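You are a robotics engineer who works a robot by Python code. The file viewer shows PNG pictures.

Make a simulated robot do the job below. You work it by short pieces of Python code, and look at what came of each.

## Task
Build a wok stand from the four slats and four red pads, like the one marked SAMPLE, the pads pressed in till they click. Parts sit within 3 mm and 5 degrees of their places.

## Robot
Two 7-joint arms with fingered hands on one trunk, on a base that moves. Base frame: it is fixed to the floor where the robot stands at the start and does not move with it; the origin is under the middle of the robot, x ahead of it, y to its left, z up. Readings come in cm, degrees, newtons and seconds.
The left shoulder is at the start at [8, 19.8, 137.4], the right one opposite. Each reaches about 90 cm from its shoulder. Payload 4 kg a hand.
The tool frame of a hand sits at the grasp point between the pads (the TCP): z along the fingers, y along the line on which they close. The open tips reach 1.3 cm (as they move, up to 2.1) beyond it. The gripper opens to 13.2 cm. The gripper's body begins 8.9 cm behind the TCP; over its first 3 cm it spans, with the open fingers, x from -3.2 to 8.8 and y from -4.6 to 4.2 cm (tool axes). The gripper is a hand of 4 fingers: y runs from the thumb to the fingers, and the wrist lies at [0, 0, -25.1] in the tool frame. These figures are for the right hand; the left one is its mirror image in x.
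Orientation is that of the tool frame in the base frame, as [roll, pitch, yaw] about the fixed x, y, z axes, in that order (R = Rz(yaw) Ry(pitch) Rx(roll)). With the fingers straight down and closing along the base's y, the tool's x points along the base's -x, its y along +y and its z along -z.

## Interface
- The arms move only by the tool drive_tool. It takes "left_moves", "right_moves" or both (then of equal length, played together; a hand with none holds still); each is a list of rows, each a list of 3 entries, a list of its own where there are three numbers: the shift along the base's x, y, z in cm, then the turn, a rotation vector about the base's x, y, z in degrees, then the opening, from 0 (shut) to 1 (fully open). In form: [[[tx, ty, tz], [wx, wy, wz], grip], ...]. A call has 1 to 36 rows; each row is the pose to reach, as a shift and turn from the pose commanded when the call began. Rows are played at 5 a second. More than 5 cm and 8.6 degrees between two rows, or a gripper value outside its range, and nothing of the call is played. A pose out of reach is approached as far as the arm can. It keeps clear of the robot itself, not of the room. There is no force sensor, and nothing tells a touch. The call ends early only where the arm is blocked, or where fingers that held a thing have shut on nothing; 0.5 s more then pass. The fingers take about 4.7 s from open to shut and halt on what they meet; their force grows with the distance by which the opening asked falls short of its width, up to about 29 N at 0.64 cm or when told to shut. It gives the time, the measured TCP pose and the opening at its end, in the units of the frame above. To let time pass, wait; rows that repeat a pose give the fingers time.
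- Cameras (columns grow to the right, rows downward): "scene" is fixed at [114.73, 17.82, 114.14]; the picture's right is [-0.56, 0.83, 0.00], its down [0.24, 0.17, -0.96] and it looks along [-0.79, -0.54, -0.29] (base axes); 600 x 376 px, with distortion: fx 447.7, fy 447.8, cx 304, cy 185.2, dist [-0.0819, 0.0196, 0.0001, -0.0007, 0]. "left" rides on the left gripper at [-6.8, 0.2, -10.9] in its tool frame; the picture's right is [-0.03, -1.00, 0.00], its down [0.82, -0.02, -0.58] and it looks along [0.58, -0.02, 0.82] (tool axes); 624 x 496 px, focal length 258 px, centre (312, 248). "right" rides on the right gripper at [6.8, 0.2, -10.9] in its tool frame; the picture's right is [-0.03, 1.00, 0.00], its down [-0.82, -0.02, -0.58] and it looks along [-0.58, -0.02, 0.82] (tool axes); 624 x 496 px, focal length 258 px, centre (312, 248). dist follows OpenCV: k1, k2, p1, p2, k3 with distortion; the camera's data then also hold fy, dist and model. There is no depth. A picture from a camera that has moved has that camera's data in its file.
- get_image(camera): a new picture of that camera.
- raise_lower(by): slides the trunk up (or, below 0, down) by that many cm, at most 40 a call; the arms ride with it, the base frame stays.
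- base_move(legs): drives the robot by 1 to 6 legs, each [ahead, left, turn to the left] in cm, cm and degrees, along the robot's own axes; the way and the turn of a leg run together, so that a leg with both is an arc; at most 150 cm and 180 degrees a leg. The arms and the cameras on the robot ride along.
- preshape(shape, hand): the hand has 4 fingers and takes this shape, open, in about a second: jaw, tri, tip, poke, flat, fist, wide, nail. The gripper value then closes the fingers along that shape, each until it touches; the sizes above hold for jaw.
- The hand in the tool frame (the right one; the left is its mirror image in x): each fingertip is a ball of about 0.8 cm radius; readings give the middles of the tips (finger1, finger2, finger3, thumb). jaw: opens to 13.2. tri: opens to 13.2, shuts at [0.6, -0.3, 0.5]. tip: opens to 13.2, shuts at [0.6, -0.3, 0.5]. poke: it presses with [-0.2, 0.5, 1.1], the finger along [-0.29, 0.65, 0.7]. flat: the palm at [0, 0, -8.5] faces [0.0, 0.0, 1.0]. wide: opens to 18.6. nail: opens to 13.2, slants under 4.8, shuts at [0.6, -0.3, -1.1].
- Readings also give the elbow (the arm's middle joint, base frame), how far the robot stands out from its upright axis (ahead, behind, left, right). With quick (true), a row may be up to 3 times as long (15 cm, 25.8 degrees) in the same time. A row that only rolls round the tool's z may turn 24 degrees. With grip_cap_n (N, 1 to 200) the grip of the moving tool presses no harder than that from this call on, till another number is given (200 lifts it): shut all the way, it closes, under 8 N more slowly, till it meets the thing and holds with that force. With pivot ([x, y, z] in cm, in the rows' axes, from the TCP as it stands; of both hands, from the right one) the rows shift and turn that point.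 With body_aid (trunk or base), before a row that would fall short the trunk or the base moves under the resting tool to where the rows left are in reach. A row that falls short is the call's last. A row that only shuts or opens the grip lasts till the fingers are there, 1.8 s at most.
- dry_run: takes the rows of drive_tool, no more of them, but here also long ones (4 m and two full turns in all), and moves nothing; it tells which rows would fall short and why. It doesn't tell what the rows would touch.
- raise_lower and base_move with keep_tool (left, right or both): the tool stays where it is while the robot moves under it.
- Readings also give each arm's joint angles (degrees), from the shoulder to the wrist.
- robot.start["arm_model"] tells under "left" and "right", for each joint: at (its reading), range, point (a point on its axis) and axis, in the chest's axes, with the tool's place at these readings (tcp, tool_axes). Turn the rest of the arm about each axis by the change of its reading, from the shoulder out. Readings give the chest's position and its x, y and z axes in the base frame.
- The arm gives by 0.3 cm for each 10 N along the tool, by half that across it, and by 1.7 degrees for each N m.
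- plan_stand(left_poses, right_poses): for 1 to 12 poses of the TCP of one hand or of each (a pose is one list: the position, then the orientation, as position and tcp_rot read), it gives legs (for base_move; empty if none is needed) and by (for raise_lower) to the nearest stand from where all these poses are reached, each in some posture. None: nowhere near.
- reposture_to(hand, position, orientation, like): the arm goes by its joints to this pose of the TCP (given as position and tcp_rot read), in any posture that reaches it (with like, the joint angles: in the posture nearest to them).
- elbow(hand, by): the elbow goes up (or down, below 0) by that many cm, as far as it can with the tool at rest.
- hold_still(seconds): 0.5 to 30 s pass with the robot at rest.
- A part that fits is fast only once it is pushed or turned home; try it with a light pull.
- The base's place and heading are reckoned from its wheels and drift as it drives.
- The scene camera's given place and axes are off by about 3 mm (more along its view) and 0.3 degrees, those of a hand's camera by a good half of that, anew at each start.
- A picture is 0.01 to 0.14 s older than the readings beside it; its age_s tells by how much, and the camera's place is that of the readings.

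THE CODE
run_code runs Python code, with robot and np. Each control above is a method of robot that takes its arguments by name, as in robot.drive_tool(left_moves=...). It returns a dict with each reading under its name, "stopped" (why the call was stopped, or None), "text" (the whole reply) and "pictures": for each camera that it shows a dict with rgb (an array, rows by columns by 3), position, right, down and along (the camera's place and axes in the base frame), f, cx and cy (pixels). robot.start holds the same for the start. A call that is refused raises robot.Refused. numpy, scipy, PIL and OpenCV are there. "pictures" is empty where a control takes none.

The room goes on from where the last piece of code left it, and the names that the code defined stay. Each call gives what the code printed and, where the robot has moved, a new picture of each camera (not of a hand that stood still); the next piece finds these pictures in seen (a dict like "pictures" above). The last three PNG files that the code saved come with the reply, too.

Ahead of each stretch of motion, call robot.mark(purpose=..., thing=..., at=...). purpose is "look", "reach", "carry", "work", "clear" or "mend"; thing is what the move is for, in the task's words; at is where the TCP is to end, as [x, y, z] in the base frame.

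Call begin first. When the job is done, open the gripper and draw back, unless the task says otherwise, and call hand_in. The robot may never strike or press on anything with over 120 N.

Request:
begin()

```text
The code runs in /workdir/runs/start0.
time: 0.0
left_position: [55.02, -6.78, 98.87]
left_tcp_rot: [179.9, -0.1, -179.9]
left_opening: 13.2
left_shape: jaw
left_fingertips: [[-1.79, 7.38, 0.46], [1.78, 7.39, 0.56], [1.89, -7.41, 0.51], [-1.84, -7.44, 0.42]]
left_joint angles: [-29.4, 38.7, 3.9, 72.6, 114.6, 154.2, -126.0]
left_elbow: [29.33, 7.63, 114.27]
right_position: [36.37, -38.68, 103.34]
right_tcp_rot: [179.8, 0.0, -180.0]
right_opening: 13.19
right_shape: jaw
right_fingertips: [[1.81, 7.38, 0.5], [-1.79, 7.42, 0.52], [-1.8, -7.4, 0.5], [1.85, -7.39, 0.45]]
right_joint angles: [33.8, -38.9, 92.7, 64.3, 105.9, 163.9, -18.0]
right_elbow: [12.21, -23.1, 117.16]
trunk travel left (down, up): [-78.3, 5.7]
robot x, y, heading: [-0.13, 0.14, -0.3]
stands out: [64.5, 27.5, 28.9, 46.9]
chest position: [0.31, -0.14, 137.41]
chest axes: [[1.0, 0.0, -0.0021], [0.0, 1.0, 0.0012], [0.0021, -0.0012, 1.0]]
at 0 s; pictures: scene, right, left
```

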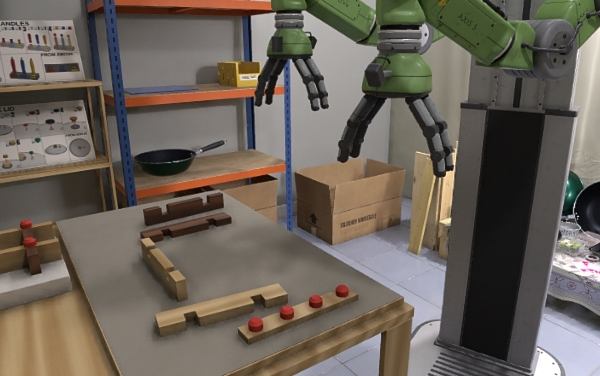

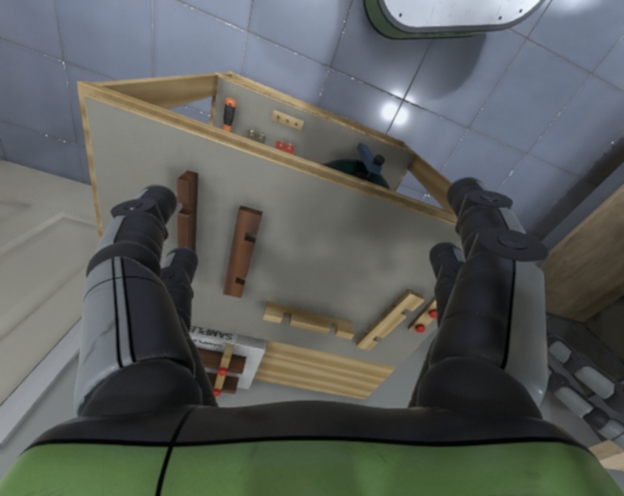

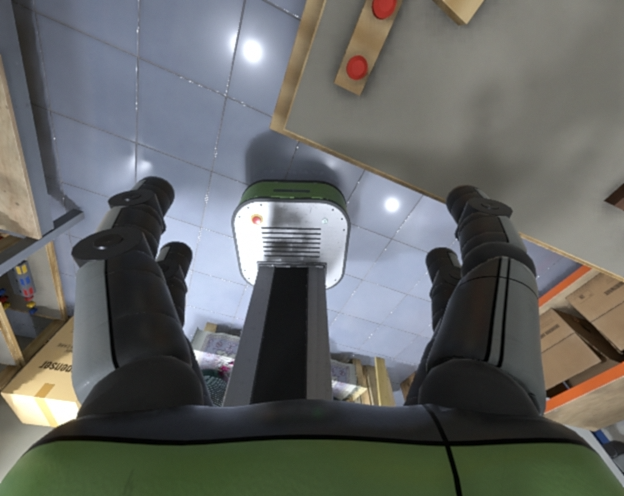

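```python
import json
print(robot.start.keys())
for k,v in robot.start.items():
    if k not in('pictures','text'): print(k,v)
for c,p in robot.start['pictures'].items():
    print(c,{k:(v if k!='rgb' else v.shape) for k,v in p.items()})
from PIL import Image
import cv2
def save(img,name,s=3,crop=None):
    im=np.asarray(img)
    if crop: im=im[crop[1]:crop[3],crop[0]:crop[2]]
    im=cv2.resize(im,None,fx=s,fy=s,interpolation=cv2.INTER_CUBIC)
    Image.fromarray(im).save(name)
P0=robot.start['pictures']
save(P0['scene']['rgb'],'a.png',4,(0,170,420,376))
save(P0['right']['rgb'],'b.png',4,(140,150,480,420))
print([m for m in dir(robot) if not m.startswith('_')])
```

```text
dict_keys(['stopped', 'text', 'time', 'left_position', 'left_tcp_rot', 'left_opening', 'left_shape', 'left_fingertips', 'left_joint angles', 'left_elbow', 'right_position', 'right_tcp_rot', 'right_opening', 'right_shape', 'right_fingertips', 'right_joint angles', 'right_elbow', 'trunk travel left (down, up)', 'robot x, y, heading', 'stands out', 'chest position', 'chest axes', 'pictures', 'arm_model'])
stopped None
time 0.0
left_position [55.02, -6.78, 98.87]
left_tcp_rot [179.9, -0.1, -179.9]
left_opening 13.2
left_shape jaw
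left_fingertips [[-1.79, 7.38, 0.46], [1.78, 7.39, 0.56], [1.89, -7.41, 0.51], [-1.84, -7.44, 0.42]]
left_joint angles [-29.4, 38.7, 3.9, 72.6, 114.6, 154.2, -126.0]
left_elbow [29.33, 7.63, 114.27]
right_position [36.37, -38.68, 103.34]
right_tcp_rot [179.8, 0.0, -180.0]
right_opening 13.19
right_shape jaw
right_fingertips [[1.81, 7.38, 0.5], [-1.79, 7.42, 0.52], [-1.8, -7.4, 0.5], [1.85, -7.39, 0.45]]
right_joint angles [33.8, -38.9, 92.7, 64.3, 105.9, 163.9, -18.0]
right_elbow [12.21, -23.1, 117.16]
trunk travel left (down, up) [-78.3, 5.7]
robot x, y, heading [-0.13, 0.14, -0.3]
stands out [64.5, 27.5, 28.9, 46.9]
chest position [0.31, -0.14, 137.41]
chest axes [[1.0, 0.0, -0.0021], [0.0, 1.0, 0.0012], [0.0021, -0.0012, 1.0]]
arm_model {'left': {'at': [-29.42, 38.71, 3.93, 72.58, 114.57, 154.22, -126.0], 'range': [[-107.0, 107.0], [-66.0, 124.0], [-26.0, 95.0], [2.0, 147.0], [-164.0, 164.0], [-164.0, 164.0], [-172.0, 172.0]], 'point': [[7.69, 19.93, 10.01], [7.71, 19.92, 0.01], [16.89, 14.74, -13.07], [29.12, 7.84, -22.95], [38.15, 2.75, -22.03], [54.48, -6.46, -13.14], [54.51, -6.47, -20.14]], 'axis': [[-0.0021, 0.0012, 1.0], [-0.4913, -0.871, 0.0], [-0.4913, -0.871, 0.0], [-0.4913, -0.871, 0.0], [-0.7871, 0.444, -0.4282], [-0.5105, 0.7013, 0.4975], [-0.0032, 0.0015, 1.0]], 'slides': [False, False, False, False, False, False, False], 'tcp': [54.56, -6.5, -38.28], 'tool_axes': [[-1.0, 0.0, -0.0032], [0.0, 1.0, -0.0015], [0.0032, -0.0015, -1.0]]}, 'right': {'at': [33.8, -38.91, 92.73, 64.31, 105.85, 163.88, -17.96], 'range': [[-107.0, 107.0], [-66.0, 124.0], [-26.0, 95.0], [2.0, 147.0], [-164.0, 164.0], [-164.0, 164.0], [-172.0, 172.0]], 'point': [[7.69, -19.58, 10.06], [7.71, -19.59, 0.05], [-1.03, -13.74, -13.04], [12.02, -22.47, -20.01], [20.58, -28.2, -18.55], [35.77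, -38.37, -8.73], [35.8, -38.38, -15.73]], 'axis': [[0.0021, -0.0012, -1.0], [-0.5562, -0.831, -0.0002], [-0.5562, -0.831, -0.0002], [-0.5562, -0.831, -0.0002], [0.7318, -0.4899, 0.4737], [0.8256, -0.2678, -0.4966], [0.0038, -0.0015, -1.0]], 'slides': [False, False, False, False, False, False, False], 'tcp': [35.86, -38.4, -33.86], 'tool_axes': [[-1.0, 0.0002, -0.0038], [0.0002, 1.0, -0.0015], [0.0038, -0.0015, -1.0]]}}
scene {'position': array([114.73,  17.82, 114.14]), 'right': array([-0.5608,  0.828 ,  0.    ]), 'down': array([ 0.2437,  0.165 , -0.9557]), 'along': array([-0.7913, -0.5359, -0.2943]), 'f': 447.7, 'cx': 304.0, 'cy': 185.2, 'fy': 447.8, 'dist': array([-0.0819,  0.0196,  0.0001, -0.0007,  0.    ]), 'model': 'radial', 'age_s': 0.085, 'rgb': (376, 600, 3)}
right {'position': array([ 29.53, -38.46, 114.25]), 'right': array([ 0.0256,  0.9997, -0.    ]), 'down': array([ 0.8163, -0.0208,  0.5772]), 'along': array([ 0.5771, -0.0148, -0.8166]), 'f': 258.1, 'cx': 312.0, 'cy': 248.0, 'age_s': 0.09, 'rgb': (496, 624, 3)}
left {'position': array([ 61.91,  -6.62, 109.84]), 'right': array([ 0.0257, -0.9997, -0.0011]), 'down': array([-0.8159, -0.0216,  0.5779]), 'along': array([-0.5778, -0.014 , -0.8161]), 'f': 258.1, 'cx': 312.0, 'cy': 248.0, 'age_s': 0.101, 'rgb': (496, 624, 3)}
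['Refused', 'start']
at 0 s; pictures: a.png, b.png
```

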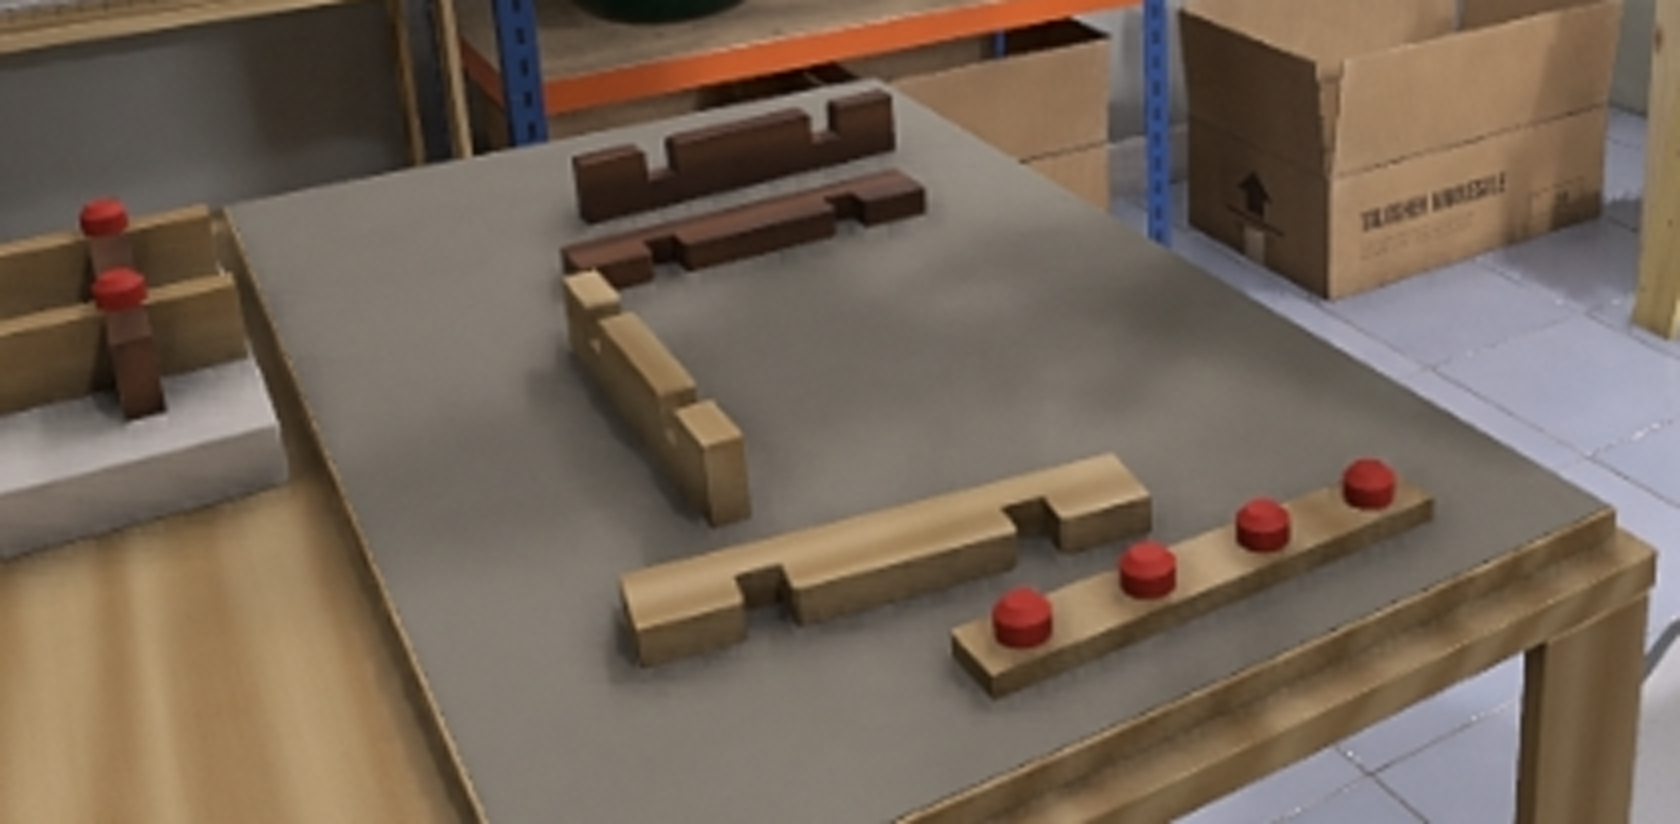

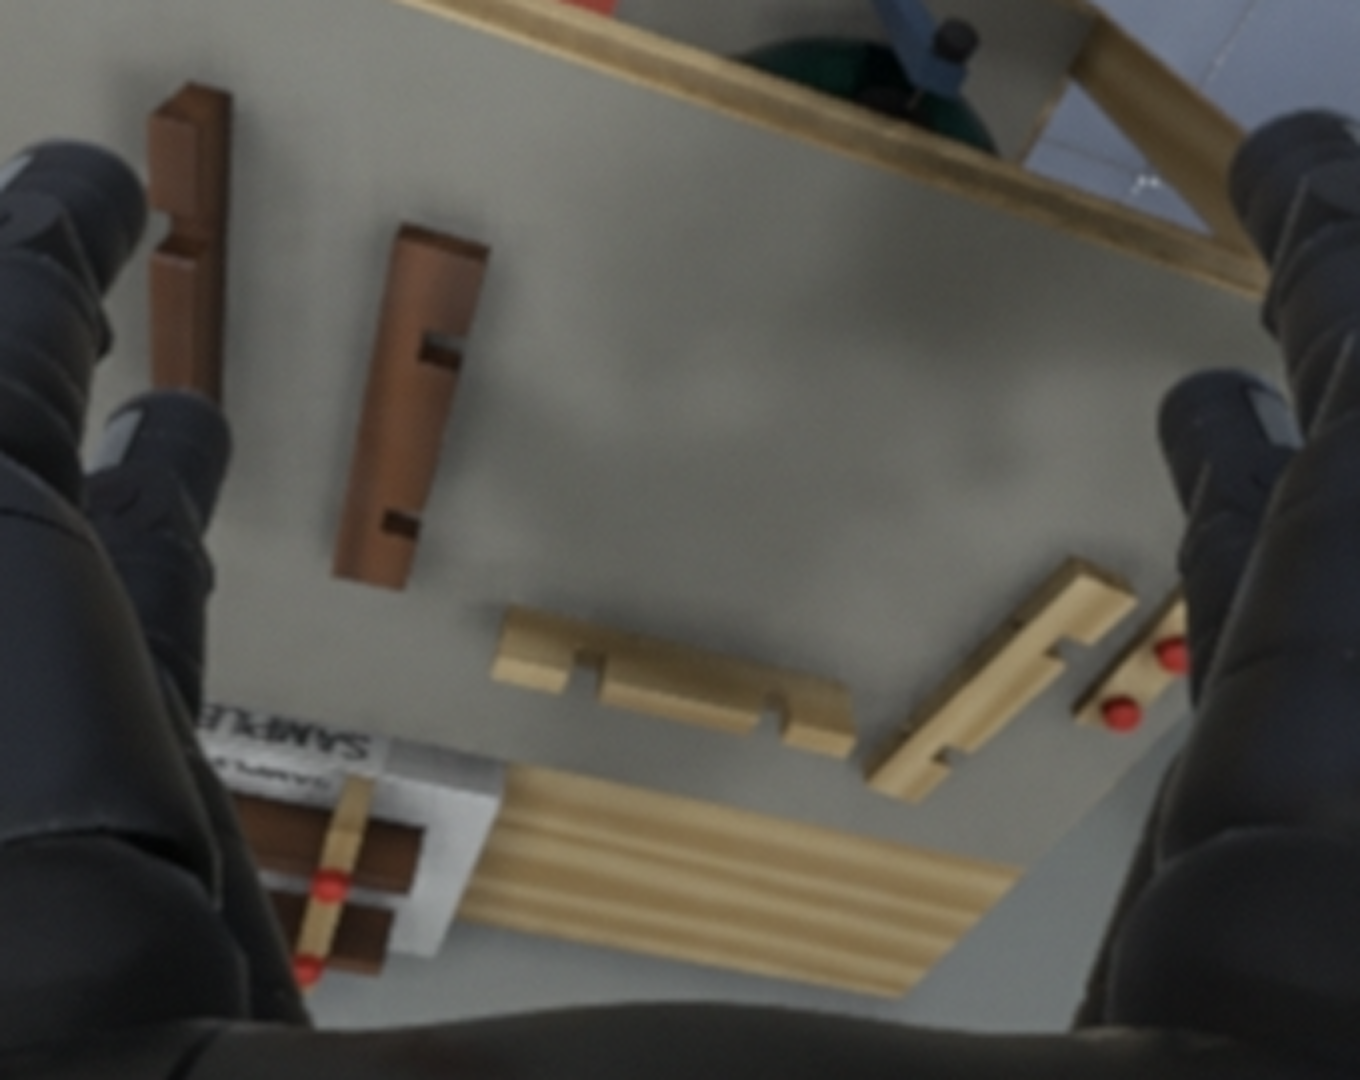

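```python
from scipy.spatial.transform import Rotation as Rot
from scipy.optimize import least_squares
def avg(cam,n=6):
    ps=[robot.get_image(camera=cam)['pictures'][cam] for i in range(n)]
    p=dict(ps[-1]); p['rgb']=np.mean([q['rgb'].astype(float) for q in ps],0).round().astype(np.uint8); p['fl']=np.mean([q['rgb'].astype(float) for q in ps],0)
    return p
def Kof(p): return np.array([[p['f'],0,p['cx']],[0,p.get('fy',p['f']),p['cy']],[0,0,1.]])
def Rof(p):
    M=np.array([p['right'],p['down'],p['along']],float)
    u,s,vt=np.linalg.svd(M); return u@vt
def ray(p,uv):
    d=p.get('dist',None)
    x=cv2.undistortPoints(np.array([[uv]],float),Kof(p),None if d is None else np.array(d,float))[0,0]
    v=Rof(p).T@np.array([x[0],x[1],1]); return np.array(p['position'],float),v/np.linalg.norm(v)
def proj(p,X):
    X=np.atleast_2d(np.array(X,float)); c=(X-p['position'])@Rof(p).T
    x=c[:,0]/c[:,2];y=c[:,1]/c[:,2]
    d=p.get('dist',None)
    if d is not None:
        r2=x*x+y*y; k=1+d[0]*r2+d[1]*r2*r2+d[4]*r2**3
        x,y=x*k+2*d[2]*x*y+d[3]*(r2+2*x*x), y*k+d[2]*(r2+2*y*y)+2*d[3]*x*y
    return np.c_[p['f']*x+p['cx'],p.get('fy',p['f'])*y+p['cy']]
def onz(p,uv,z):
    o,v=ray(p,uv); return o+v*(z-o[2])/v[2]
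def tri(*obs):
    A=np.zeros((3,3));b=np.zeros(3)
    for p,uv in obs:
        o,v=ray(p,uv);M=np.eye(3)-np.outer(v,v);A+=M;b+=M@o
    X=np.linalg.solve(A,b)
    return X,[np.round(proj(p,X)[0]-uv,1) for p,uv in obs]
np.set_printoptions(precision=2,suppress=True)
S0=avg('scene',10);R0=avg('right',10);L0=avg('left',10)
def zoom(p,crop,s,name,pts=None,lines=None,grid=10,gain=1.0):
    im=np.clip(p.get('fl',p['rgb'])[crop[1]:crop[3],crop[0]:crop[2]].astype(float)*gain,0,255).astype(np.float32)
    im=np.clip(cv2.resize(im,None,fx=s,fy=s,interpolation=cv2.INTER_CUBIC),0,255).astype(np.uint8).copy()
    f=lambda u:(int(round((u[0]-crop[0]+.5)*s-.5)),int(round((u[1]-crop[1]+.5)*s-.5)))
    if grid:
        for x in range(-(-crop[0]//grid)*grid,crop[2],grid):
            a=f((x,crop[1]));cv2.line(im,(a[0],0),(a[0],8),(255,255,0),1);cv2.putText(im,str(x),(a[0]-12,20),0,.4,(255,255,0),1)
        for y in range(-(-crop[1]//grid)*grid,crop[3],grid):
            a=f((crop[0],y));cv2.line(im,(0,a[1]),(8,a[1]),(255,255,0),1);cv2.putText(im,str(y),(10,a[1]+4),0,.4,(255,255,0),1)
    if pts is not None:
        for u in pts: cv2.drawMarker(im,f(u),(0,255,255),cv2.MARKER_CROSS,8,1)
    if lines is not None:
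        for a,b in lines: cv2.line(im,f(a),f(b),(0,255,255),1,cv2.LINE_AA)
    Image.fromarray(im).save(name)
zoom(S0,(130,180,250,310),10,'a.png',gain=1.3)
zoom(S0,(145,270,375,355),7,'b.png')
zoom(S0,(0,200,90,320),10,'c.png',gain=1.3)
```

```text
at 0 s; pictures: a.png, b.png, c.png
```

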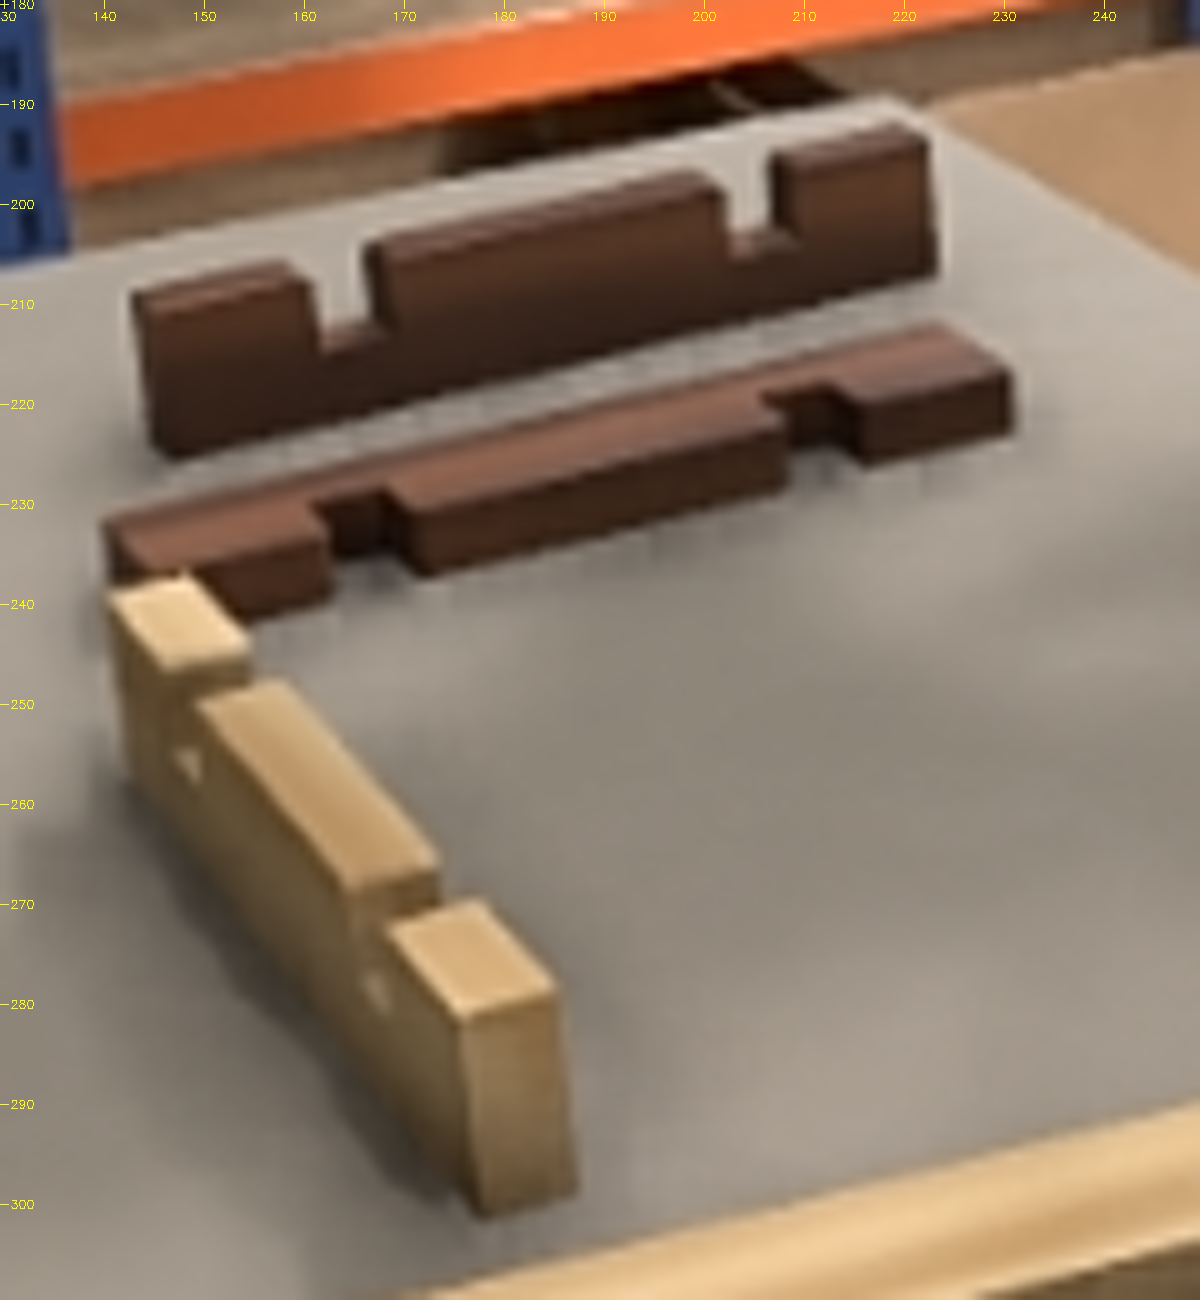

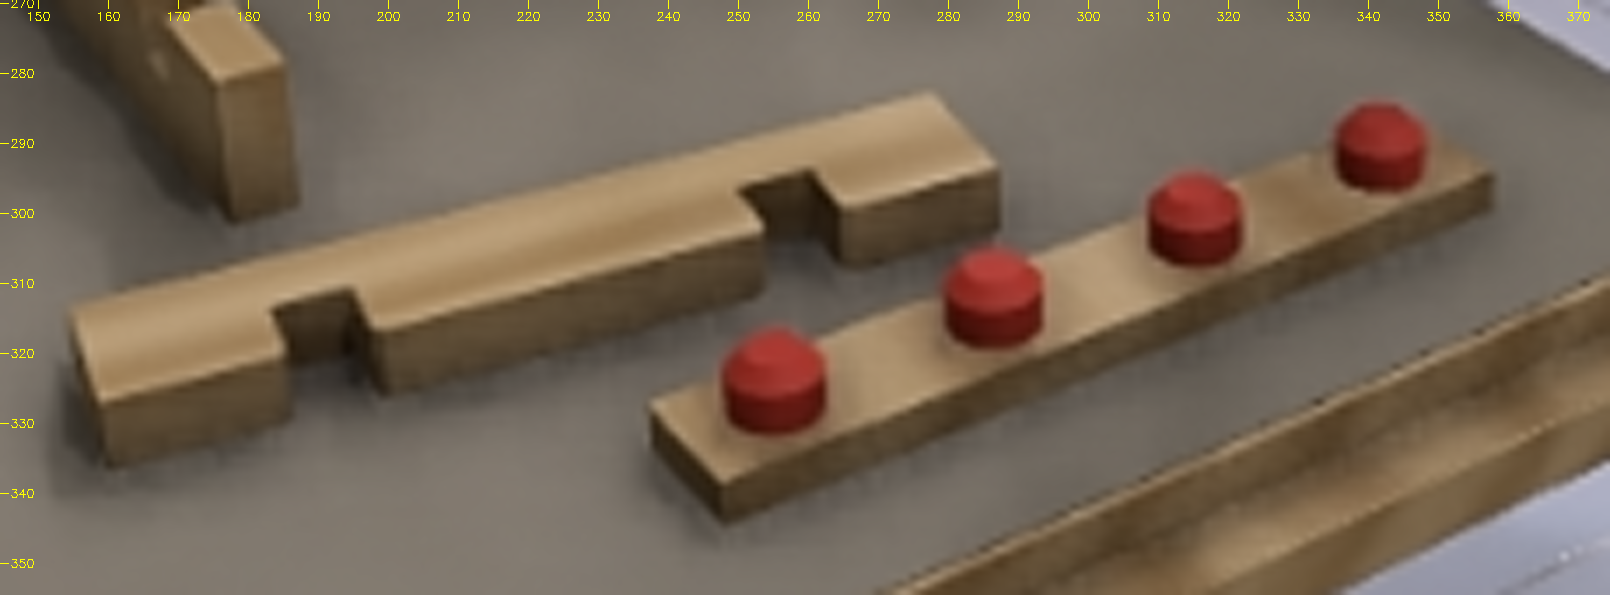

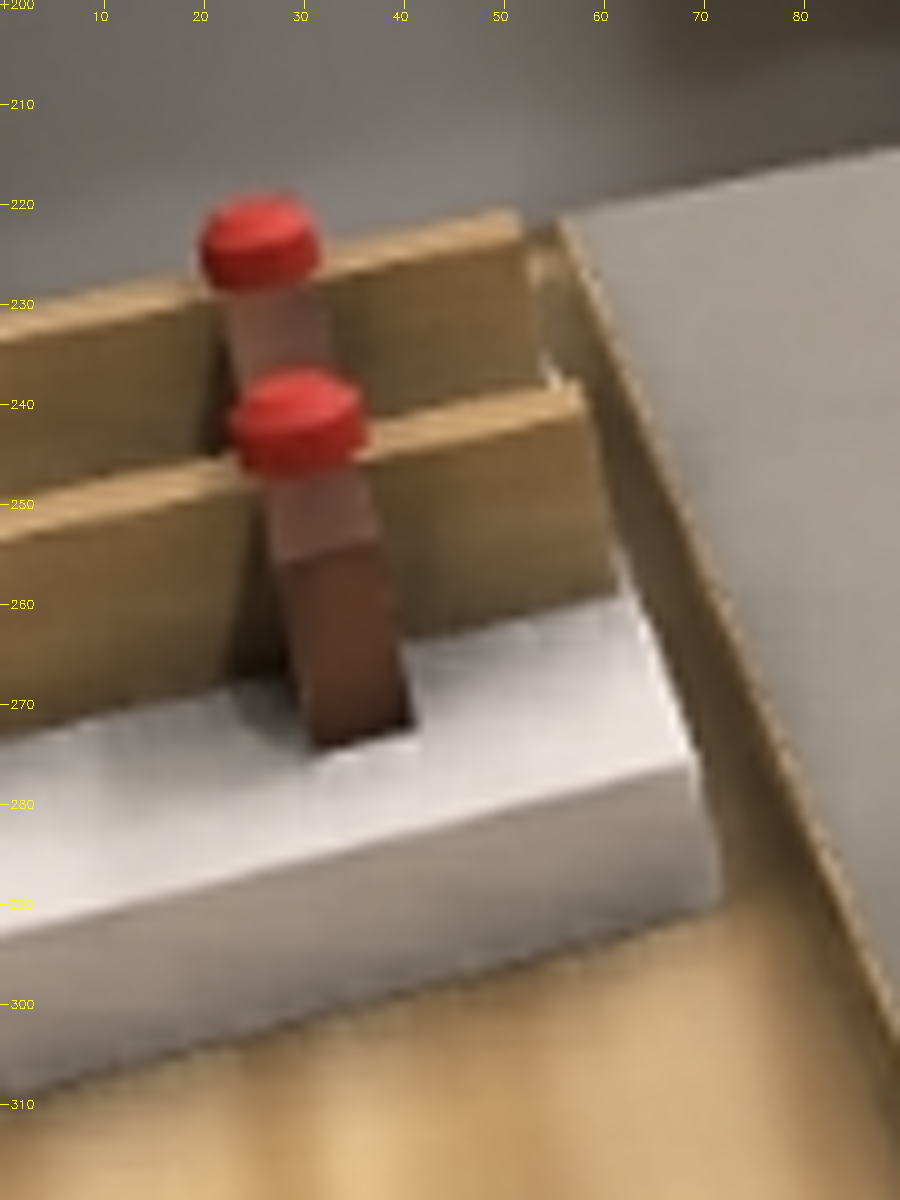

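```python
zoom(R0,(165,160,285,305),8,'a.png',gain=1.4)
zoom(R0,(180,280,450,405),6,'b.png',gain=1.3)
zoom(L0,(260,0,500,150),6,'c.png',gain=1.2)
```

```text
at 0 s; pictures: a.png, b.png, c.png
```

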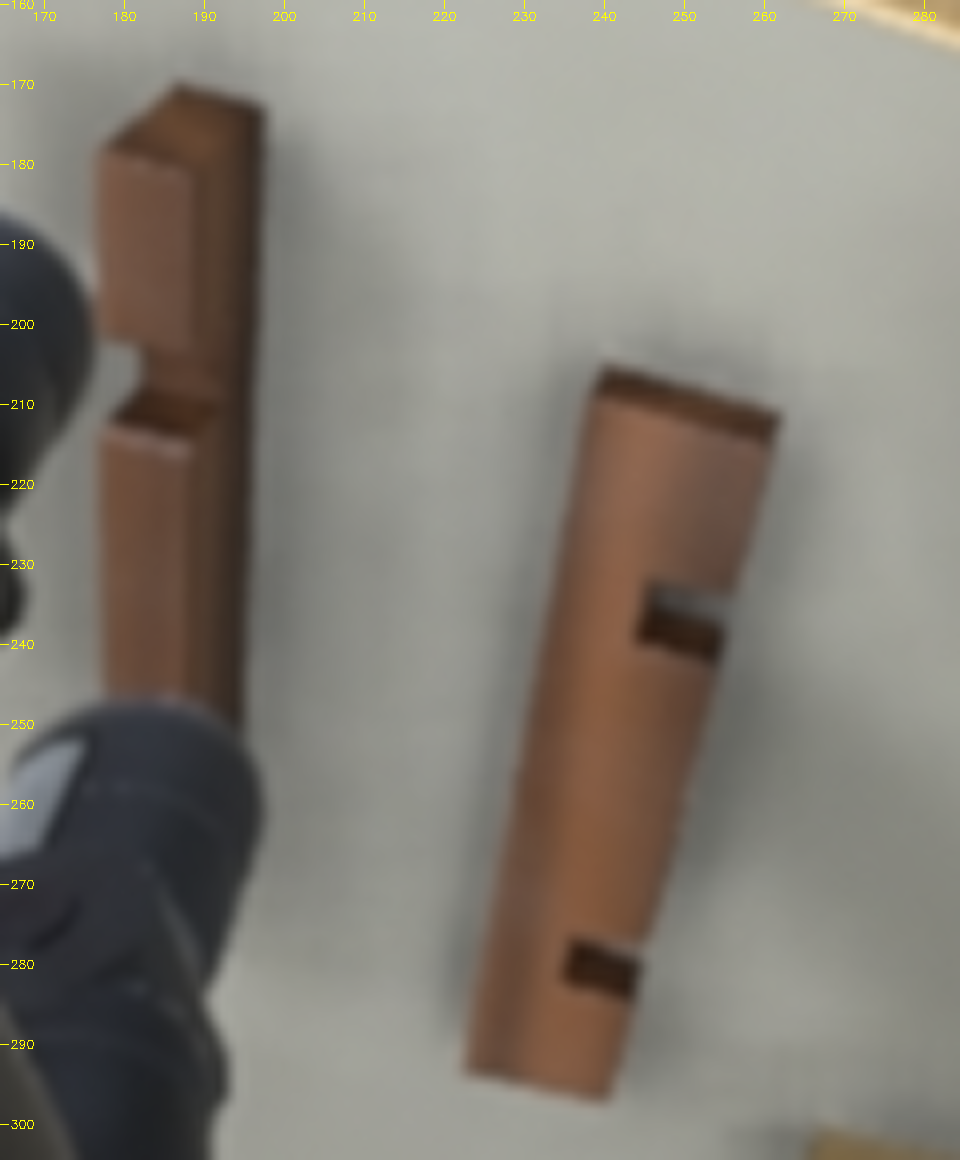

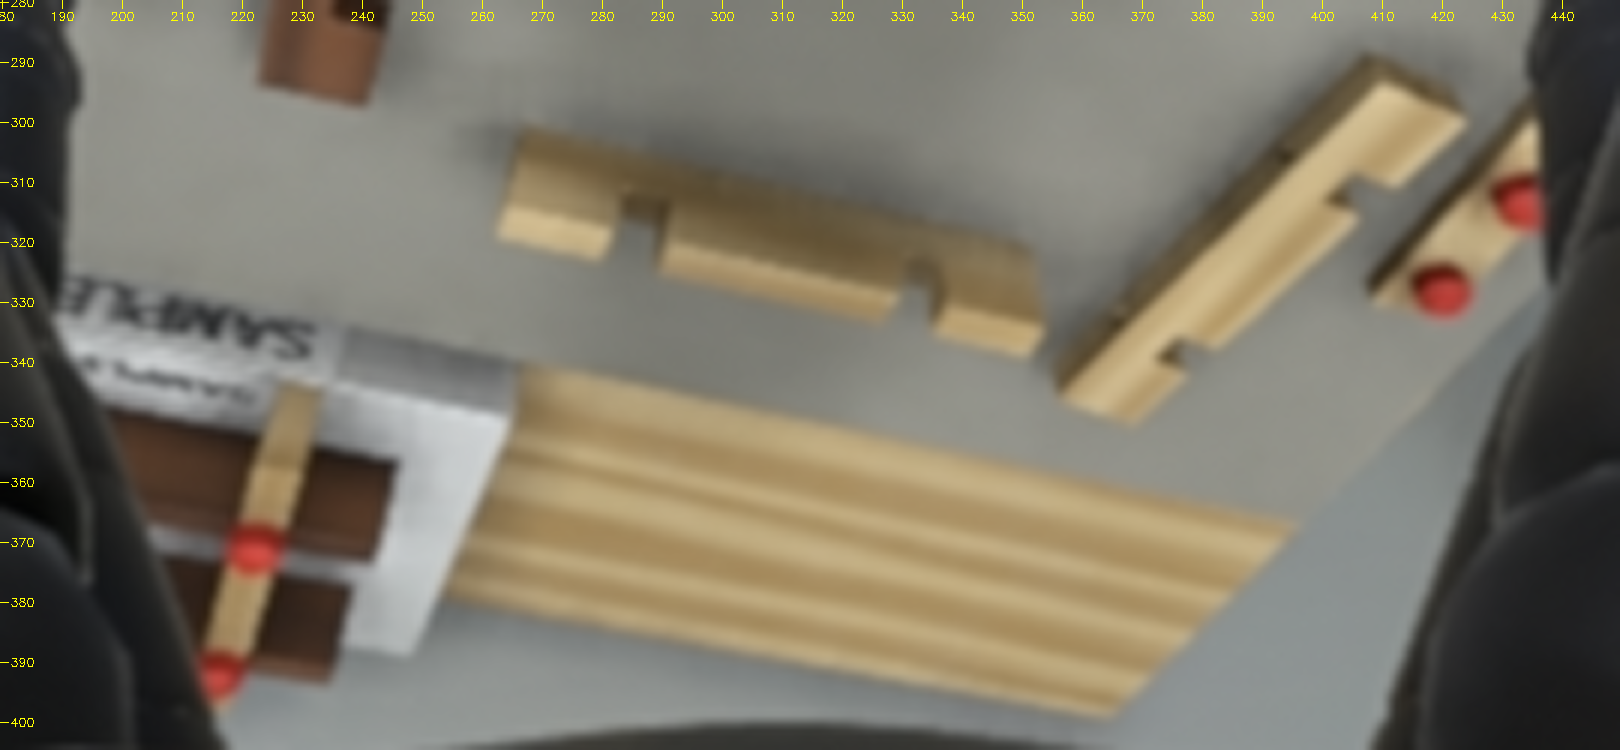

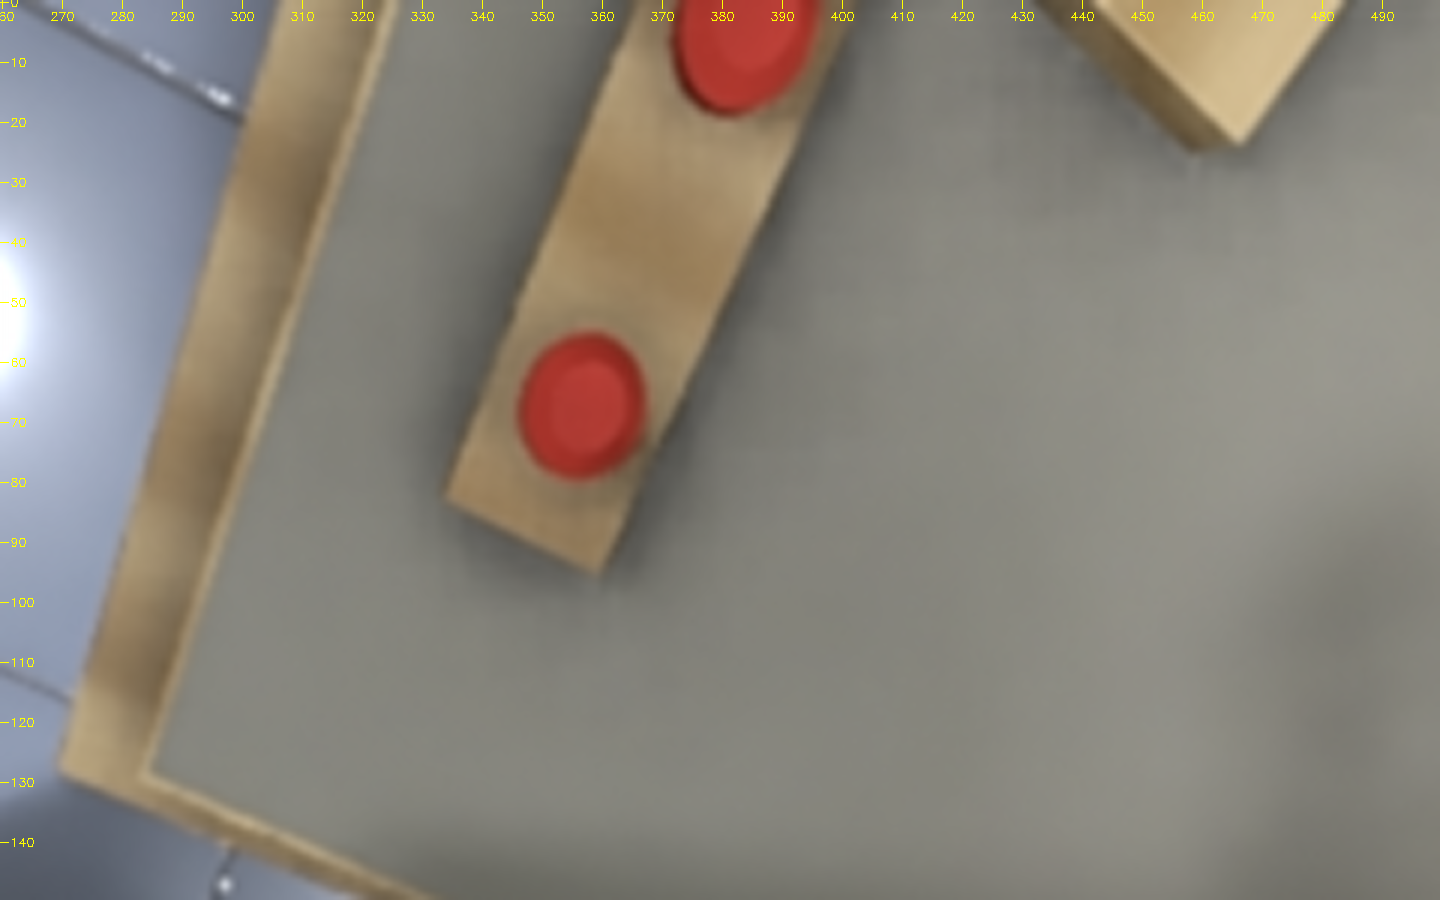

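```python
def T(n,*o):
    X,r=tri(*o);print(n,X,r);return X
# flat dark
a=T('D2 top near notchside',(S0,(230.7,216.5)),(R0,(260.8,215)))
b=T('D2 top near back',(S0,(223.5,211.8)),(R0,(238.3,209.2)))
c=T('D2 top far back',(S0,(140,231.7)),(R0,(222.6,293.7)))
d=T('D2 bot near notchside',(S0,(231,222.7)),(R0,(262.2,211.3)))
print(np.linalg.norm(a-b),np.linalg.norm(c-b))
a=T('D1 top near +',(S0,(222.3,193.5)),(R0,(188.5,180.8)))
a=T('D1 bot near +',(S0,(223.4,206.7)),(R0,(197.6,172.8)))
# standing light
a=T('L1 top left-end near',(S0,(185.2,278.5)),(R0,(353.8,334.3)))
b=T('L1 top left-end far',(S0,(175.7,281.4)),(R0,(351.3,339.2)))
c=T('L1 top right-end far',(S0,(140.4,239)),(R0,(262.5,319.2)))
d=T('L1 bot left-end near',(S0,(187.4,298.8)),(R0,(351.5,320.7)))
print(np.linalg.norm(a-b),np.linalg.norm(c-b))
a=T('L2 top near notchside',(S0,(287.3,293.3)),(R0,(424,300)),(L0,(466.2,23.8)))
b=T('L2 top near back',(S0,(278,282.7)),(R0,(410,293)))
c=T('L2 top far back',(S0,(154.7,314)),(R0,(357,346)))
d=T('L2 top far notchside',(S0,(158.7,327)),(R0,(368.5,350.7)))
e=T('L2 bot near notchside',(S0,(287.4,302)),(L0,(458.5,25.2)))
print(np.linalg.norm(a-b),np.linalg.norm(c-b))
T('pad4',(S0,(341.8,286.3)),(L0,(357.7,67.2)))
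T('pad1',(S0,(255.2,319)),(R0,(420.5,329)))
T('holder',(S0,(358,294.2)),(L0,(333.7,82.3)))
T('table corner',(S0,(403.5,297.3)),(L0,(283,129)))
T('sample pad',(S0,(29.6,238.5)),(R0,(222,372)))
```

```text
D2 top near notchside [ 48.07 -46.77  78.85] [array([-0.3, -0.1]), array([ 0.3, -0.3])]
D2 top near back [ 46.96 -50.01  78.93] [array([-0.3, -0.2]), array([ 0.4, -0.3])]
D2 top far back [ 64.69 -56.38  78.82] [array([-0.7, -0.6]), array([ 0.6, -0.7])]
D2 bot near notchside [ 48.14 -46.76  77.44] [array([-0.4, -0.2]), array([ 0.5, -0.4])]
3.428495350508737 18.844794098680577
D1 top near + [ 41.68 -55.28  80.83] [array([-0.1, -0.1]), array([ 0.2, -0.2])]
D1 bot near + [ 41.7  -55.22  77.53] [array([-0.3, -0.2]), array([ 0.5, -0.4])]
L1 top left-end near [ 75.1  -30.89  80.89] [array([-0.7, -0.3]), array([ 0.4, -0.4])]
L1 top left-end far [ 76.61 -31.31  80.96] [array([-0.8, -0.4]), array([ 0.5, -0.5])]
L1 top right-end far [ 69.75 -49.07  80.91] [array([-0.8, -0.6]), array([ 0.6, -0.8])]
L1 bot left-end near [ 75.09 -30.9   77.37] [array([-0.9, -0.4]), array([ 0.5, -0.5])]
1.5684225379861811 19.04457715836736
L2 top near notchside [ 65.9  -18.8   79.44] [array([-2.4, -9. ]), array([-3.8, -3.8]), array([-14.1,  -9.8])]
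L2 top near back [ 65.43 -20.59  78.95] [array([-0.5, -0.1]), array([ 0.4, -0.2])]
L2 top far back [ 82.15 -29.45  78.92] [array([-0.5, -0.2]), array([ 0.2, -0.2])]
L2 top far notchside [ 83.87 -26.59  78.96] [array([-1.2, -0.6]), array([ 0.5, -0.6])]
L2 bot near notchside [ 65.16 -20.03  76.06] [array([-5.7, -3. ]), array([-11.7,   4.6])]
1.915010908170758 18.928910671923312
pad4 [ 61.89 -11.01  79.68] [array([0.3, 0.1]), array([ 0.5, -0.2])]
pad1 [ 75.67 -16.6   79.48] [array([-0.4, -0.1]), array([ 0.2, -0.1])]
holder [60.55 -8.89 78.36] [array([0.3, 0. ]), array([ 0.4, -0.2])]
table corner [55.77 -3.39 77.23] [array([ 0.3, -0. ]), array([ 0.3, -0.2])]
sample pad [ 84.32 -59.75  83.44] [array([-0.2, -0.2]), array([ 0.1, -0.2])]
at 0 s; pictures: none, as the robot has not moved
```

```python
from scipy.ndimage import map_coordinates, gaussian_filter
DIM=dict(L=19.0,H=3.5,t=1.5,s=10.0,w=1.8,d=1.75)
def mkT(R,p):
    M=np.eye(4);M[:3,:3]=R;M[:3,3]=p;return M
def Rz(a): return Rot.from_euler('z',a,degrees=True).as_matrix()
def Rx(a): return Rot.from_euler('x',a,degrees=True).as_matrix()
def Ry(a): return Rot.from_euler('y',a,degrees=True).as_matrix()
def ap(M,X): return np.asarray(X,float)@M[:3,:3].T+M[:3,3]
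inv=np.linalg.inv
def slat_edges(D):
    L,H,t,s,w,d=[D[k] for k in 'LHtswd']
    pr=[(-L/2,-H/2),(L/2,-H/2),(L/2,H/2),(s/2+w/2,H/2),(s/2+w/2,H/2-d),(s/2-w/2,H/2-d),(s/2-w/2,H/2),(-s/2+w/2,H/2),(-s/2+w/2,H/2-d),(-s/2-w/2,H/2-d),(-s/2-w/2,H/2),(-L/2,H/2)]
    E=[]
    for i in range(12):
        a,b=pr[i],pr[(i+1)%12]
        for y in(-t/2,t/2): E.append([[a[0],y,a[1]],[b[0],y,b[1]]])
        E.append([[a[0],-t/2,a[1]],[a[0],t/2,a[1]]])
    return np.array(E)
def slat_boxes(D):
    L,H,t,s,w,d=[D[k] for k in 'LHtswd']
    B=[([-L/2,-t/2,-H/2],[L/2,t/2,H/2-d])]
    for a,b in[(-L/2,-s/2-w/2),(-s/2+w/2,s/2-w/2),(s/2+w/2,L/2)]: B.append(([a,-t/2,-H/2],[b,t/2,H/2]))
    return [(np.array(a),np.array(b)) for a,b in B]
def visible(o,X,poses,D=None,eps=0.01):
    D=D or DIM
    vis=np.ones(len(X),bool)
    for M in poses:
        Mi=inv(M);ol=ap(Mi,o);Xl=ap(Mi,X);dv=Xl-ol;dv[np.abs(dv)<1e-9]=1e-9
        for lo,hi in slat_boxes(D):
            t1=(lo+eps-ol)/dv;t2=(hi-eps-ol)/dv
            tn=np.minimum(t1,t2).max(1);tf=np.maximum(t1,t2).min(1)
            vis&=~((tn<tf)&(tn<1)&(tf>0))
    return vis
def samples(p,M,poses,D=None,step=1.5,margin=1.5):
    D=D or DIM
    E=slat_edges(D);I=[];Tt=[]
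    for i,e in enumerate(E):
        W=ap(M,e)
        if (((W-p['position'])@p['along'])<1).any(): continue
        uv=proj(p,W);l=min(np.linalg.norm(uv[1]-uv[0]),1500)
        if l<2*margin+.3: continue
        n=max(1,int((l-2*margin)/step)+1)
        ts=np.linspace(margin/l,1-margin/l,n) if n>1 else np.array([.5])
        I+=[i]*n;Tt+=list(ts)
    I=np.array(I,int);Tt=np.array(Tt)
    if len(I)==0: return I,Tt
    X=ap(M,E[I,0]*(1-Tt[:,None])+E[I,1]*Tt[:,None])
    uv=proj(p,X);h,w=p['rgb'].shape[:2]
    ok=visible(np.array(p['position']),X,poses,D)&(uv[:,0]>3)&(uv[:,0]<w-4)&(uv[:,1]>3)&(uv[:,1]<h-4)
    if 'mask' in p:
        ui=np.clip(uv.round().astype(int),0,[w-1,h-1]);ok&=~p['mask'][ui[:,1],ui[:,0]]
    return I[ok],Tt[ok]
def find_edges(p,uv,n,rng=2.0,thr=4):
    im=p.get('fl',p['rgb']).astype(float)
    ss=np.arange(-rng-1,rng+1.01,.25)
    P=uv[:,None,:]+ss[None,:,None]*n[:,None,:]
    tg=np.c_[-n[:,1],n[:,0]]
    if 'spl' not in p:
        from scipy.ndimage import spline_filter
        p['spl']=[spline_filter(im[...,c]) for c in range(3)]
    pr=0
    for k in(-.6,0,.6):
        Q=P+k*tg[:,None,:]
        pr=pr+np.stack([map_coordinates(p['spl'][c],[Q[...,1],Q[...,0]],order=3,prefilter=False,mode='nearest') for c in range(3)],-1)/3
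    g=np.linalg.norm(pr[:,4:]-pr[:,:-4],axis=2);s2=ss[2:-2]
    pk=np.zeros_like(g,bool);pk[:,1:-1]=(g[:,1:-1]>=g[:,:-2])&(g[:,1:-1]>g[:,2:])
    sc=np.where(pk,g*np.exp(-.5*(s2/(rng*.8))**2),0)
    j=np.clip(sc.argmax(1),1,g.shape[1]-2);r=np.arange(len(uv))
    a,b,c=g[r,j-1],g[r,j],g[r,j+1]
    off=s2[j]+.25*np.clip(.5*(a-c)/np.minimum(a-2*b+c,-1e-6),-1,1)
    ok=(sc[r,j]>0)&(b>thr)
    return uv+off[:,None]*n,b,ok
def measure(p,M,poses,D=None,rng=2.,thr=5,step=1.5):
    D=D or DIM
    I,Tt=samples(p,M,poses,D,step=step)
    if len(I)==0: return None
    E=slat_edges(D);Xl=E[I,0]*(1-Tt[:,None])+E[I,1]*Tt[:,None]
    uv=proj(p,ap(M,Xl));uv2=proj(p,ap(M,Xl+(E[I,1]-E[I,0])*1e-3));tg=uv2-uv;tg/=np.linalg.norm(tg,axis=1)[:,None]
    n=np.c_[-tg[:,1],tg[:,0]]
    q,g,ok=find_edges(p,uv,n,rng,thr)
    return dict(I=I[ok],T=Tt[ok],q=q[ok],n=n[ok],w=np.clip(g[ok]/20,.2,1))
def resid(p,M,m,D=None):
    E=slat_edges(D or DIM);Xl=E[m['I'],0]*(1-m['T'][:,None])+E[m['I'],1]*m['T'][:,None]
    return ((proj(p,ap(M,Xl))-m['q'])*m['n']).sum(1)*m['w']
def overlay(p,poses,crop,s,name,gain=1.2,D=None,extra=None):
    D=D or DIM
    zoom(p,crop,s,name,gain=gain,grid=20);im=np.array(Image.open(name))
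    E=slat_edges(D)
    for M in poses:
        I,Tt=samples(p,M,poses,D,step=5/s,margin=.1)
        if len(I)==0: continue
        uv=proj(p,ap(M,E[I,0]*(1-Tt[:,None])+E[I,1]*Tt[:,None]))
        for u in uv: cv2.circle(im,(int(round((u[0]-crop[0]+.5)*s-.5)),int(round((u[1]-crop[1]+.5)*s-.5))),1,(0,255,255),-1)
    if extra is not None:
        for u in proj(p,extra): cv2.circle(im,(int(round((u[0]-crop[0]+.5)*s-.5)),int(round((u[1]-crop[1]+.5)*s-.5))),1,(0,255,0),-1)
    Image.fromarray(im).save(name)
def pert(p,x):
    q=dict(p);R=Rof(p).T;R2=R@Rot.from_rotvec(np.radians(x[3:6])).as_matrix()
    q['position']=np.array(p['position'])+R@x[:3];q['right'],q['down'],q['along']=R2.T;return q
def polymask(p,polys):
    m=np.zeros(p['rgb'].shape[:2],np.uint8)
    for P in polys: cv2.fillPoly(m,[np.array(P,np.int32)],1)
    p['mask']=m>0
polymask(R0,[[(160,244),(200,244),(202,280),(190,330),(150,330)]])
def tabpose(x,y,yaw,roll,z0,D):
    return mkT(Rz(yaw)@Rx(roll),[x,y,z0+(D['H']/2 if roll in(0,180) else D['t']/2)])
init={'D1':(50.3,-59.2,-20,0),'D2':(56.4,-51.6,-19.7,-90),'L1':(72.4,-40,68.9,0),'L2':(74.65,-23.6,-27.9,-90)}
names=list(init)
x=np.r_[[v for k in names for v in init[k][:3]],77.4,[DIM[k] for k in 'LHtswd'],np.zeros(18)]
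def unpack(x):
    D=dict(zip('LHtswd',x[13:19]))
    Ms=[tabpose(*x[3*i:3*i+3],init[k][3],x[12],D) for i,k in enumerate(names)]
    cs=[pert(c,x[19+6*i:25+6*i]) for i,c in enumerate((S0,R0,L0))]
    return D,Ms,cs
for c in (S0,R0,L0): find_edges(c,np.array([[50.,50]]),np.array([[1.,0]]))
sig=np.r_[.3,.3,.5,.3,.3,.3,[.17]*12]
for rng in(3,2.5,2,1.5,1.2,1.2):
    D,Ms,cs=unpack(x)
    ms=[(ci,i,measure(c,M,Ms,D,rng,step=1)) for ci,c in enumerate(cs) for i,M in enumerate(Ms)]
    ms=[m for m in ms if m[2] is not None and len(m[2]['I'])]
    def f(x):
        D,Ms,cs=unpack(x)
        return np.concatenate([resid(cs[ci],Ms[i],m,D)/.5 for ci,i,m in ms]+[x[19:]/sig])
    r=least_squares(f,x,loss='soft_l1');x=r.x
print(x[:12].reshape(4,3),x[12],x[13:19],x[19:].reshape(3,6),np.std(r.fun)*.5)
D,Ms,cs=unpack(x);x_init=x.copy()
overlay(cs[0],Ms,(130,180,300,345),8,'a.png',D=D)
overlay(cs[1],Ms,(165,160,440,360),5,'b.png',D=D)
```

```text
[[ 50.26 -59.06 -17.77]
 [ 56.24 -51.76 -20.08]
 [ 72.25 -40.11  69.05]
 [ 74.54 -23.66 -29.36]] 76.95137505201423 [18.9   3.58  1.58  9.98  1.71  1.79] [[ 0.31  0.12  0.04 -0.19 -0.15  0.58]
 [ 0.04 -0.   -0.08  0.5  -0.05  0.09]
 [ 0.13 -0.08 -0.03 -0.1  -0.16 -0.29]] 0.28127090378436836
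at 0 s; pictures: a.png, b.png
```

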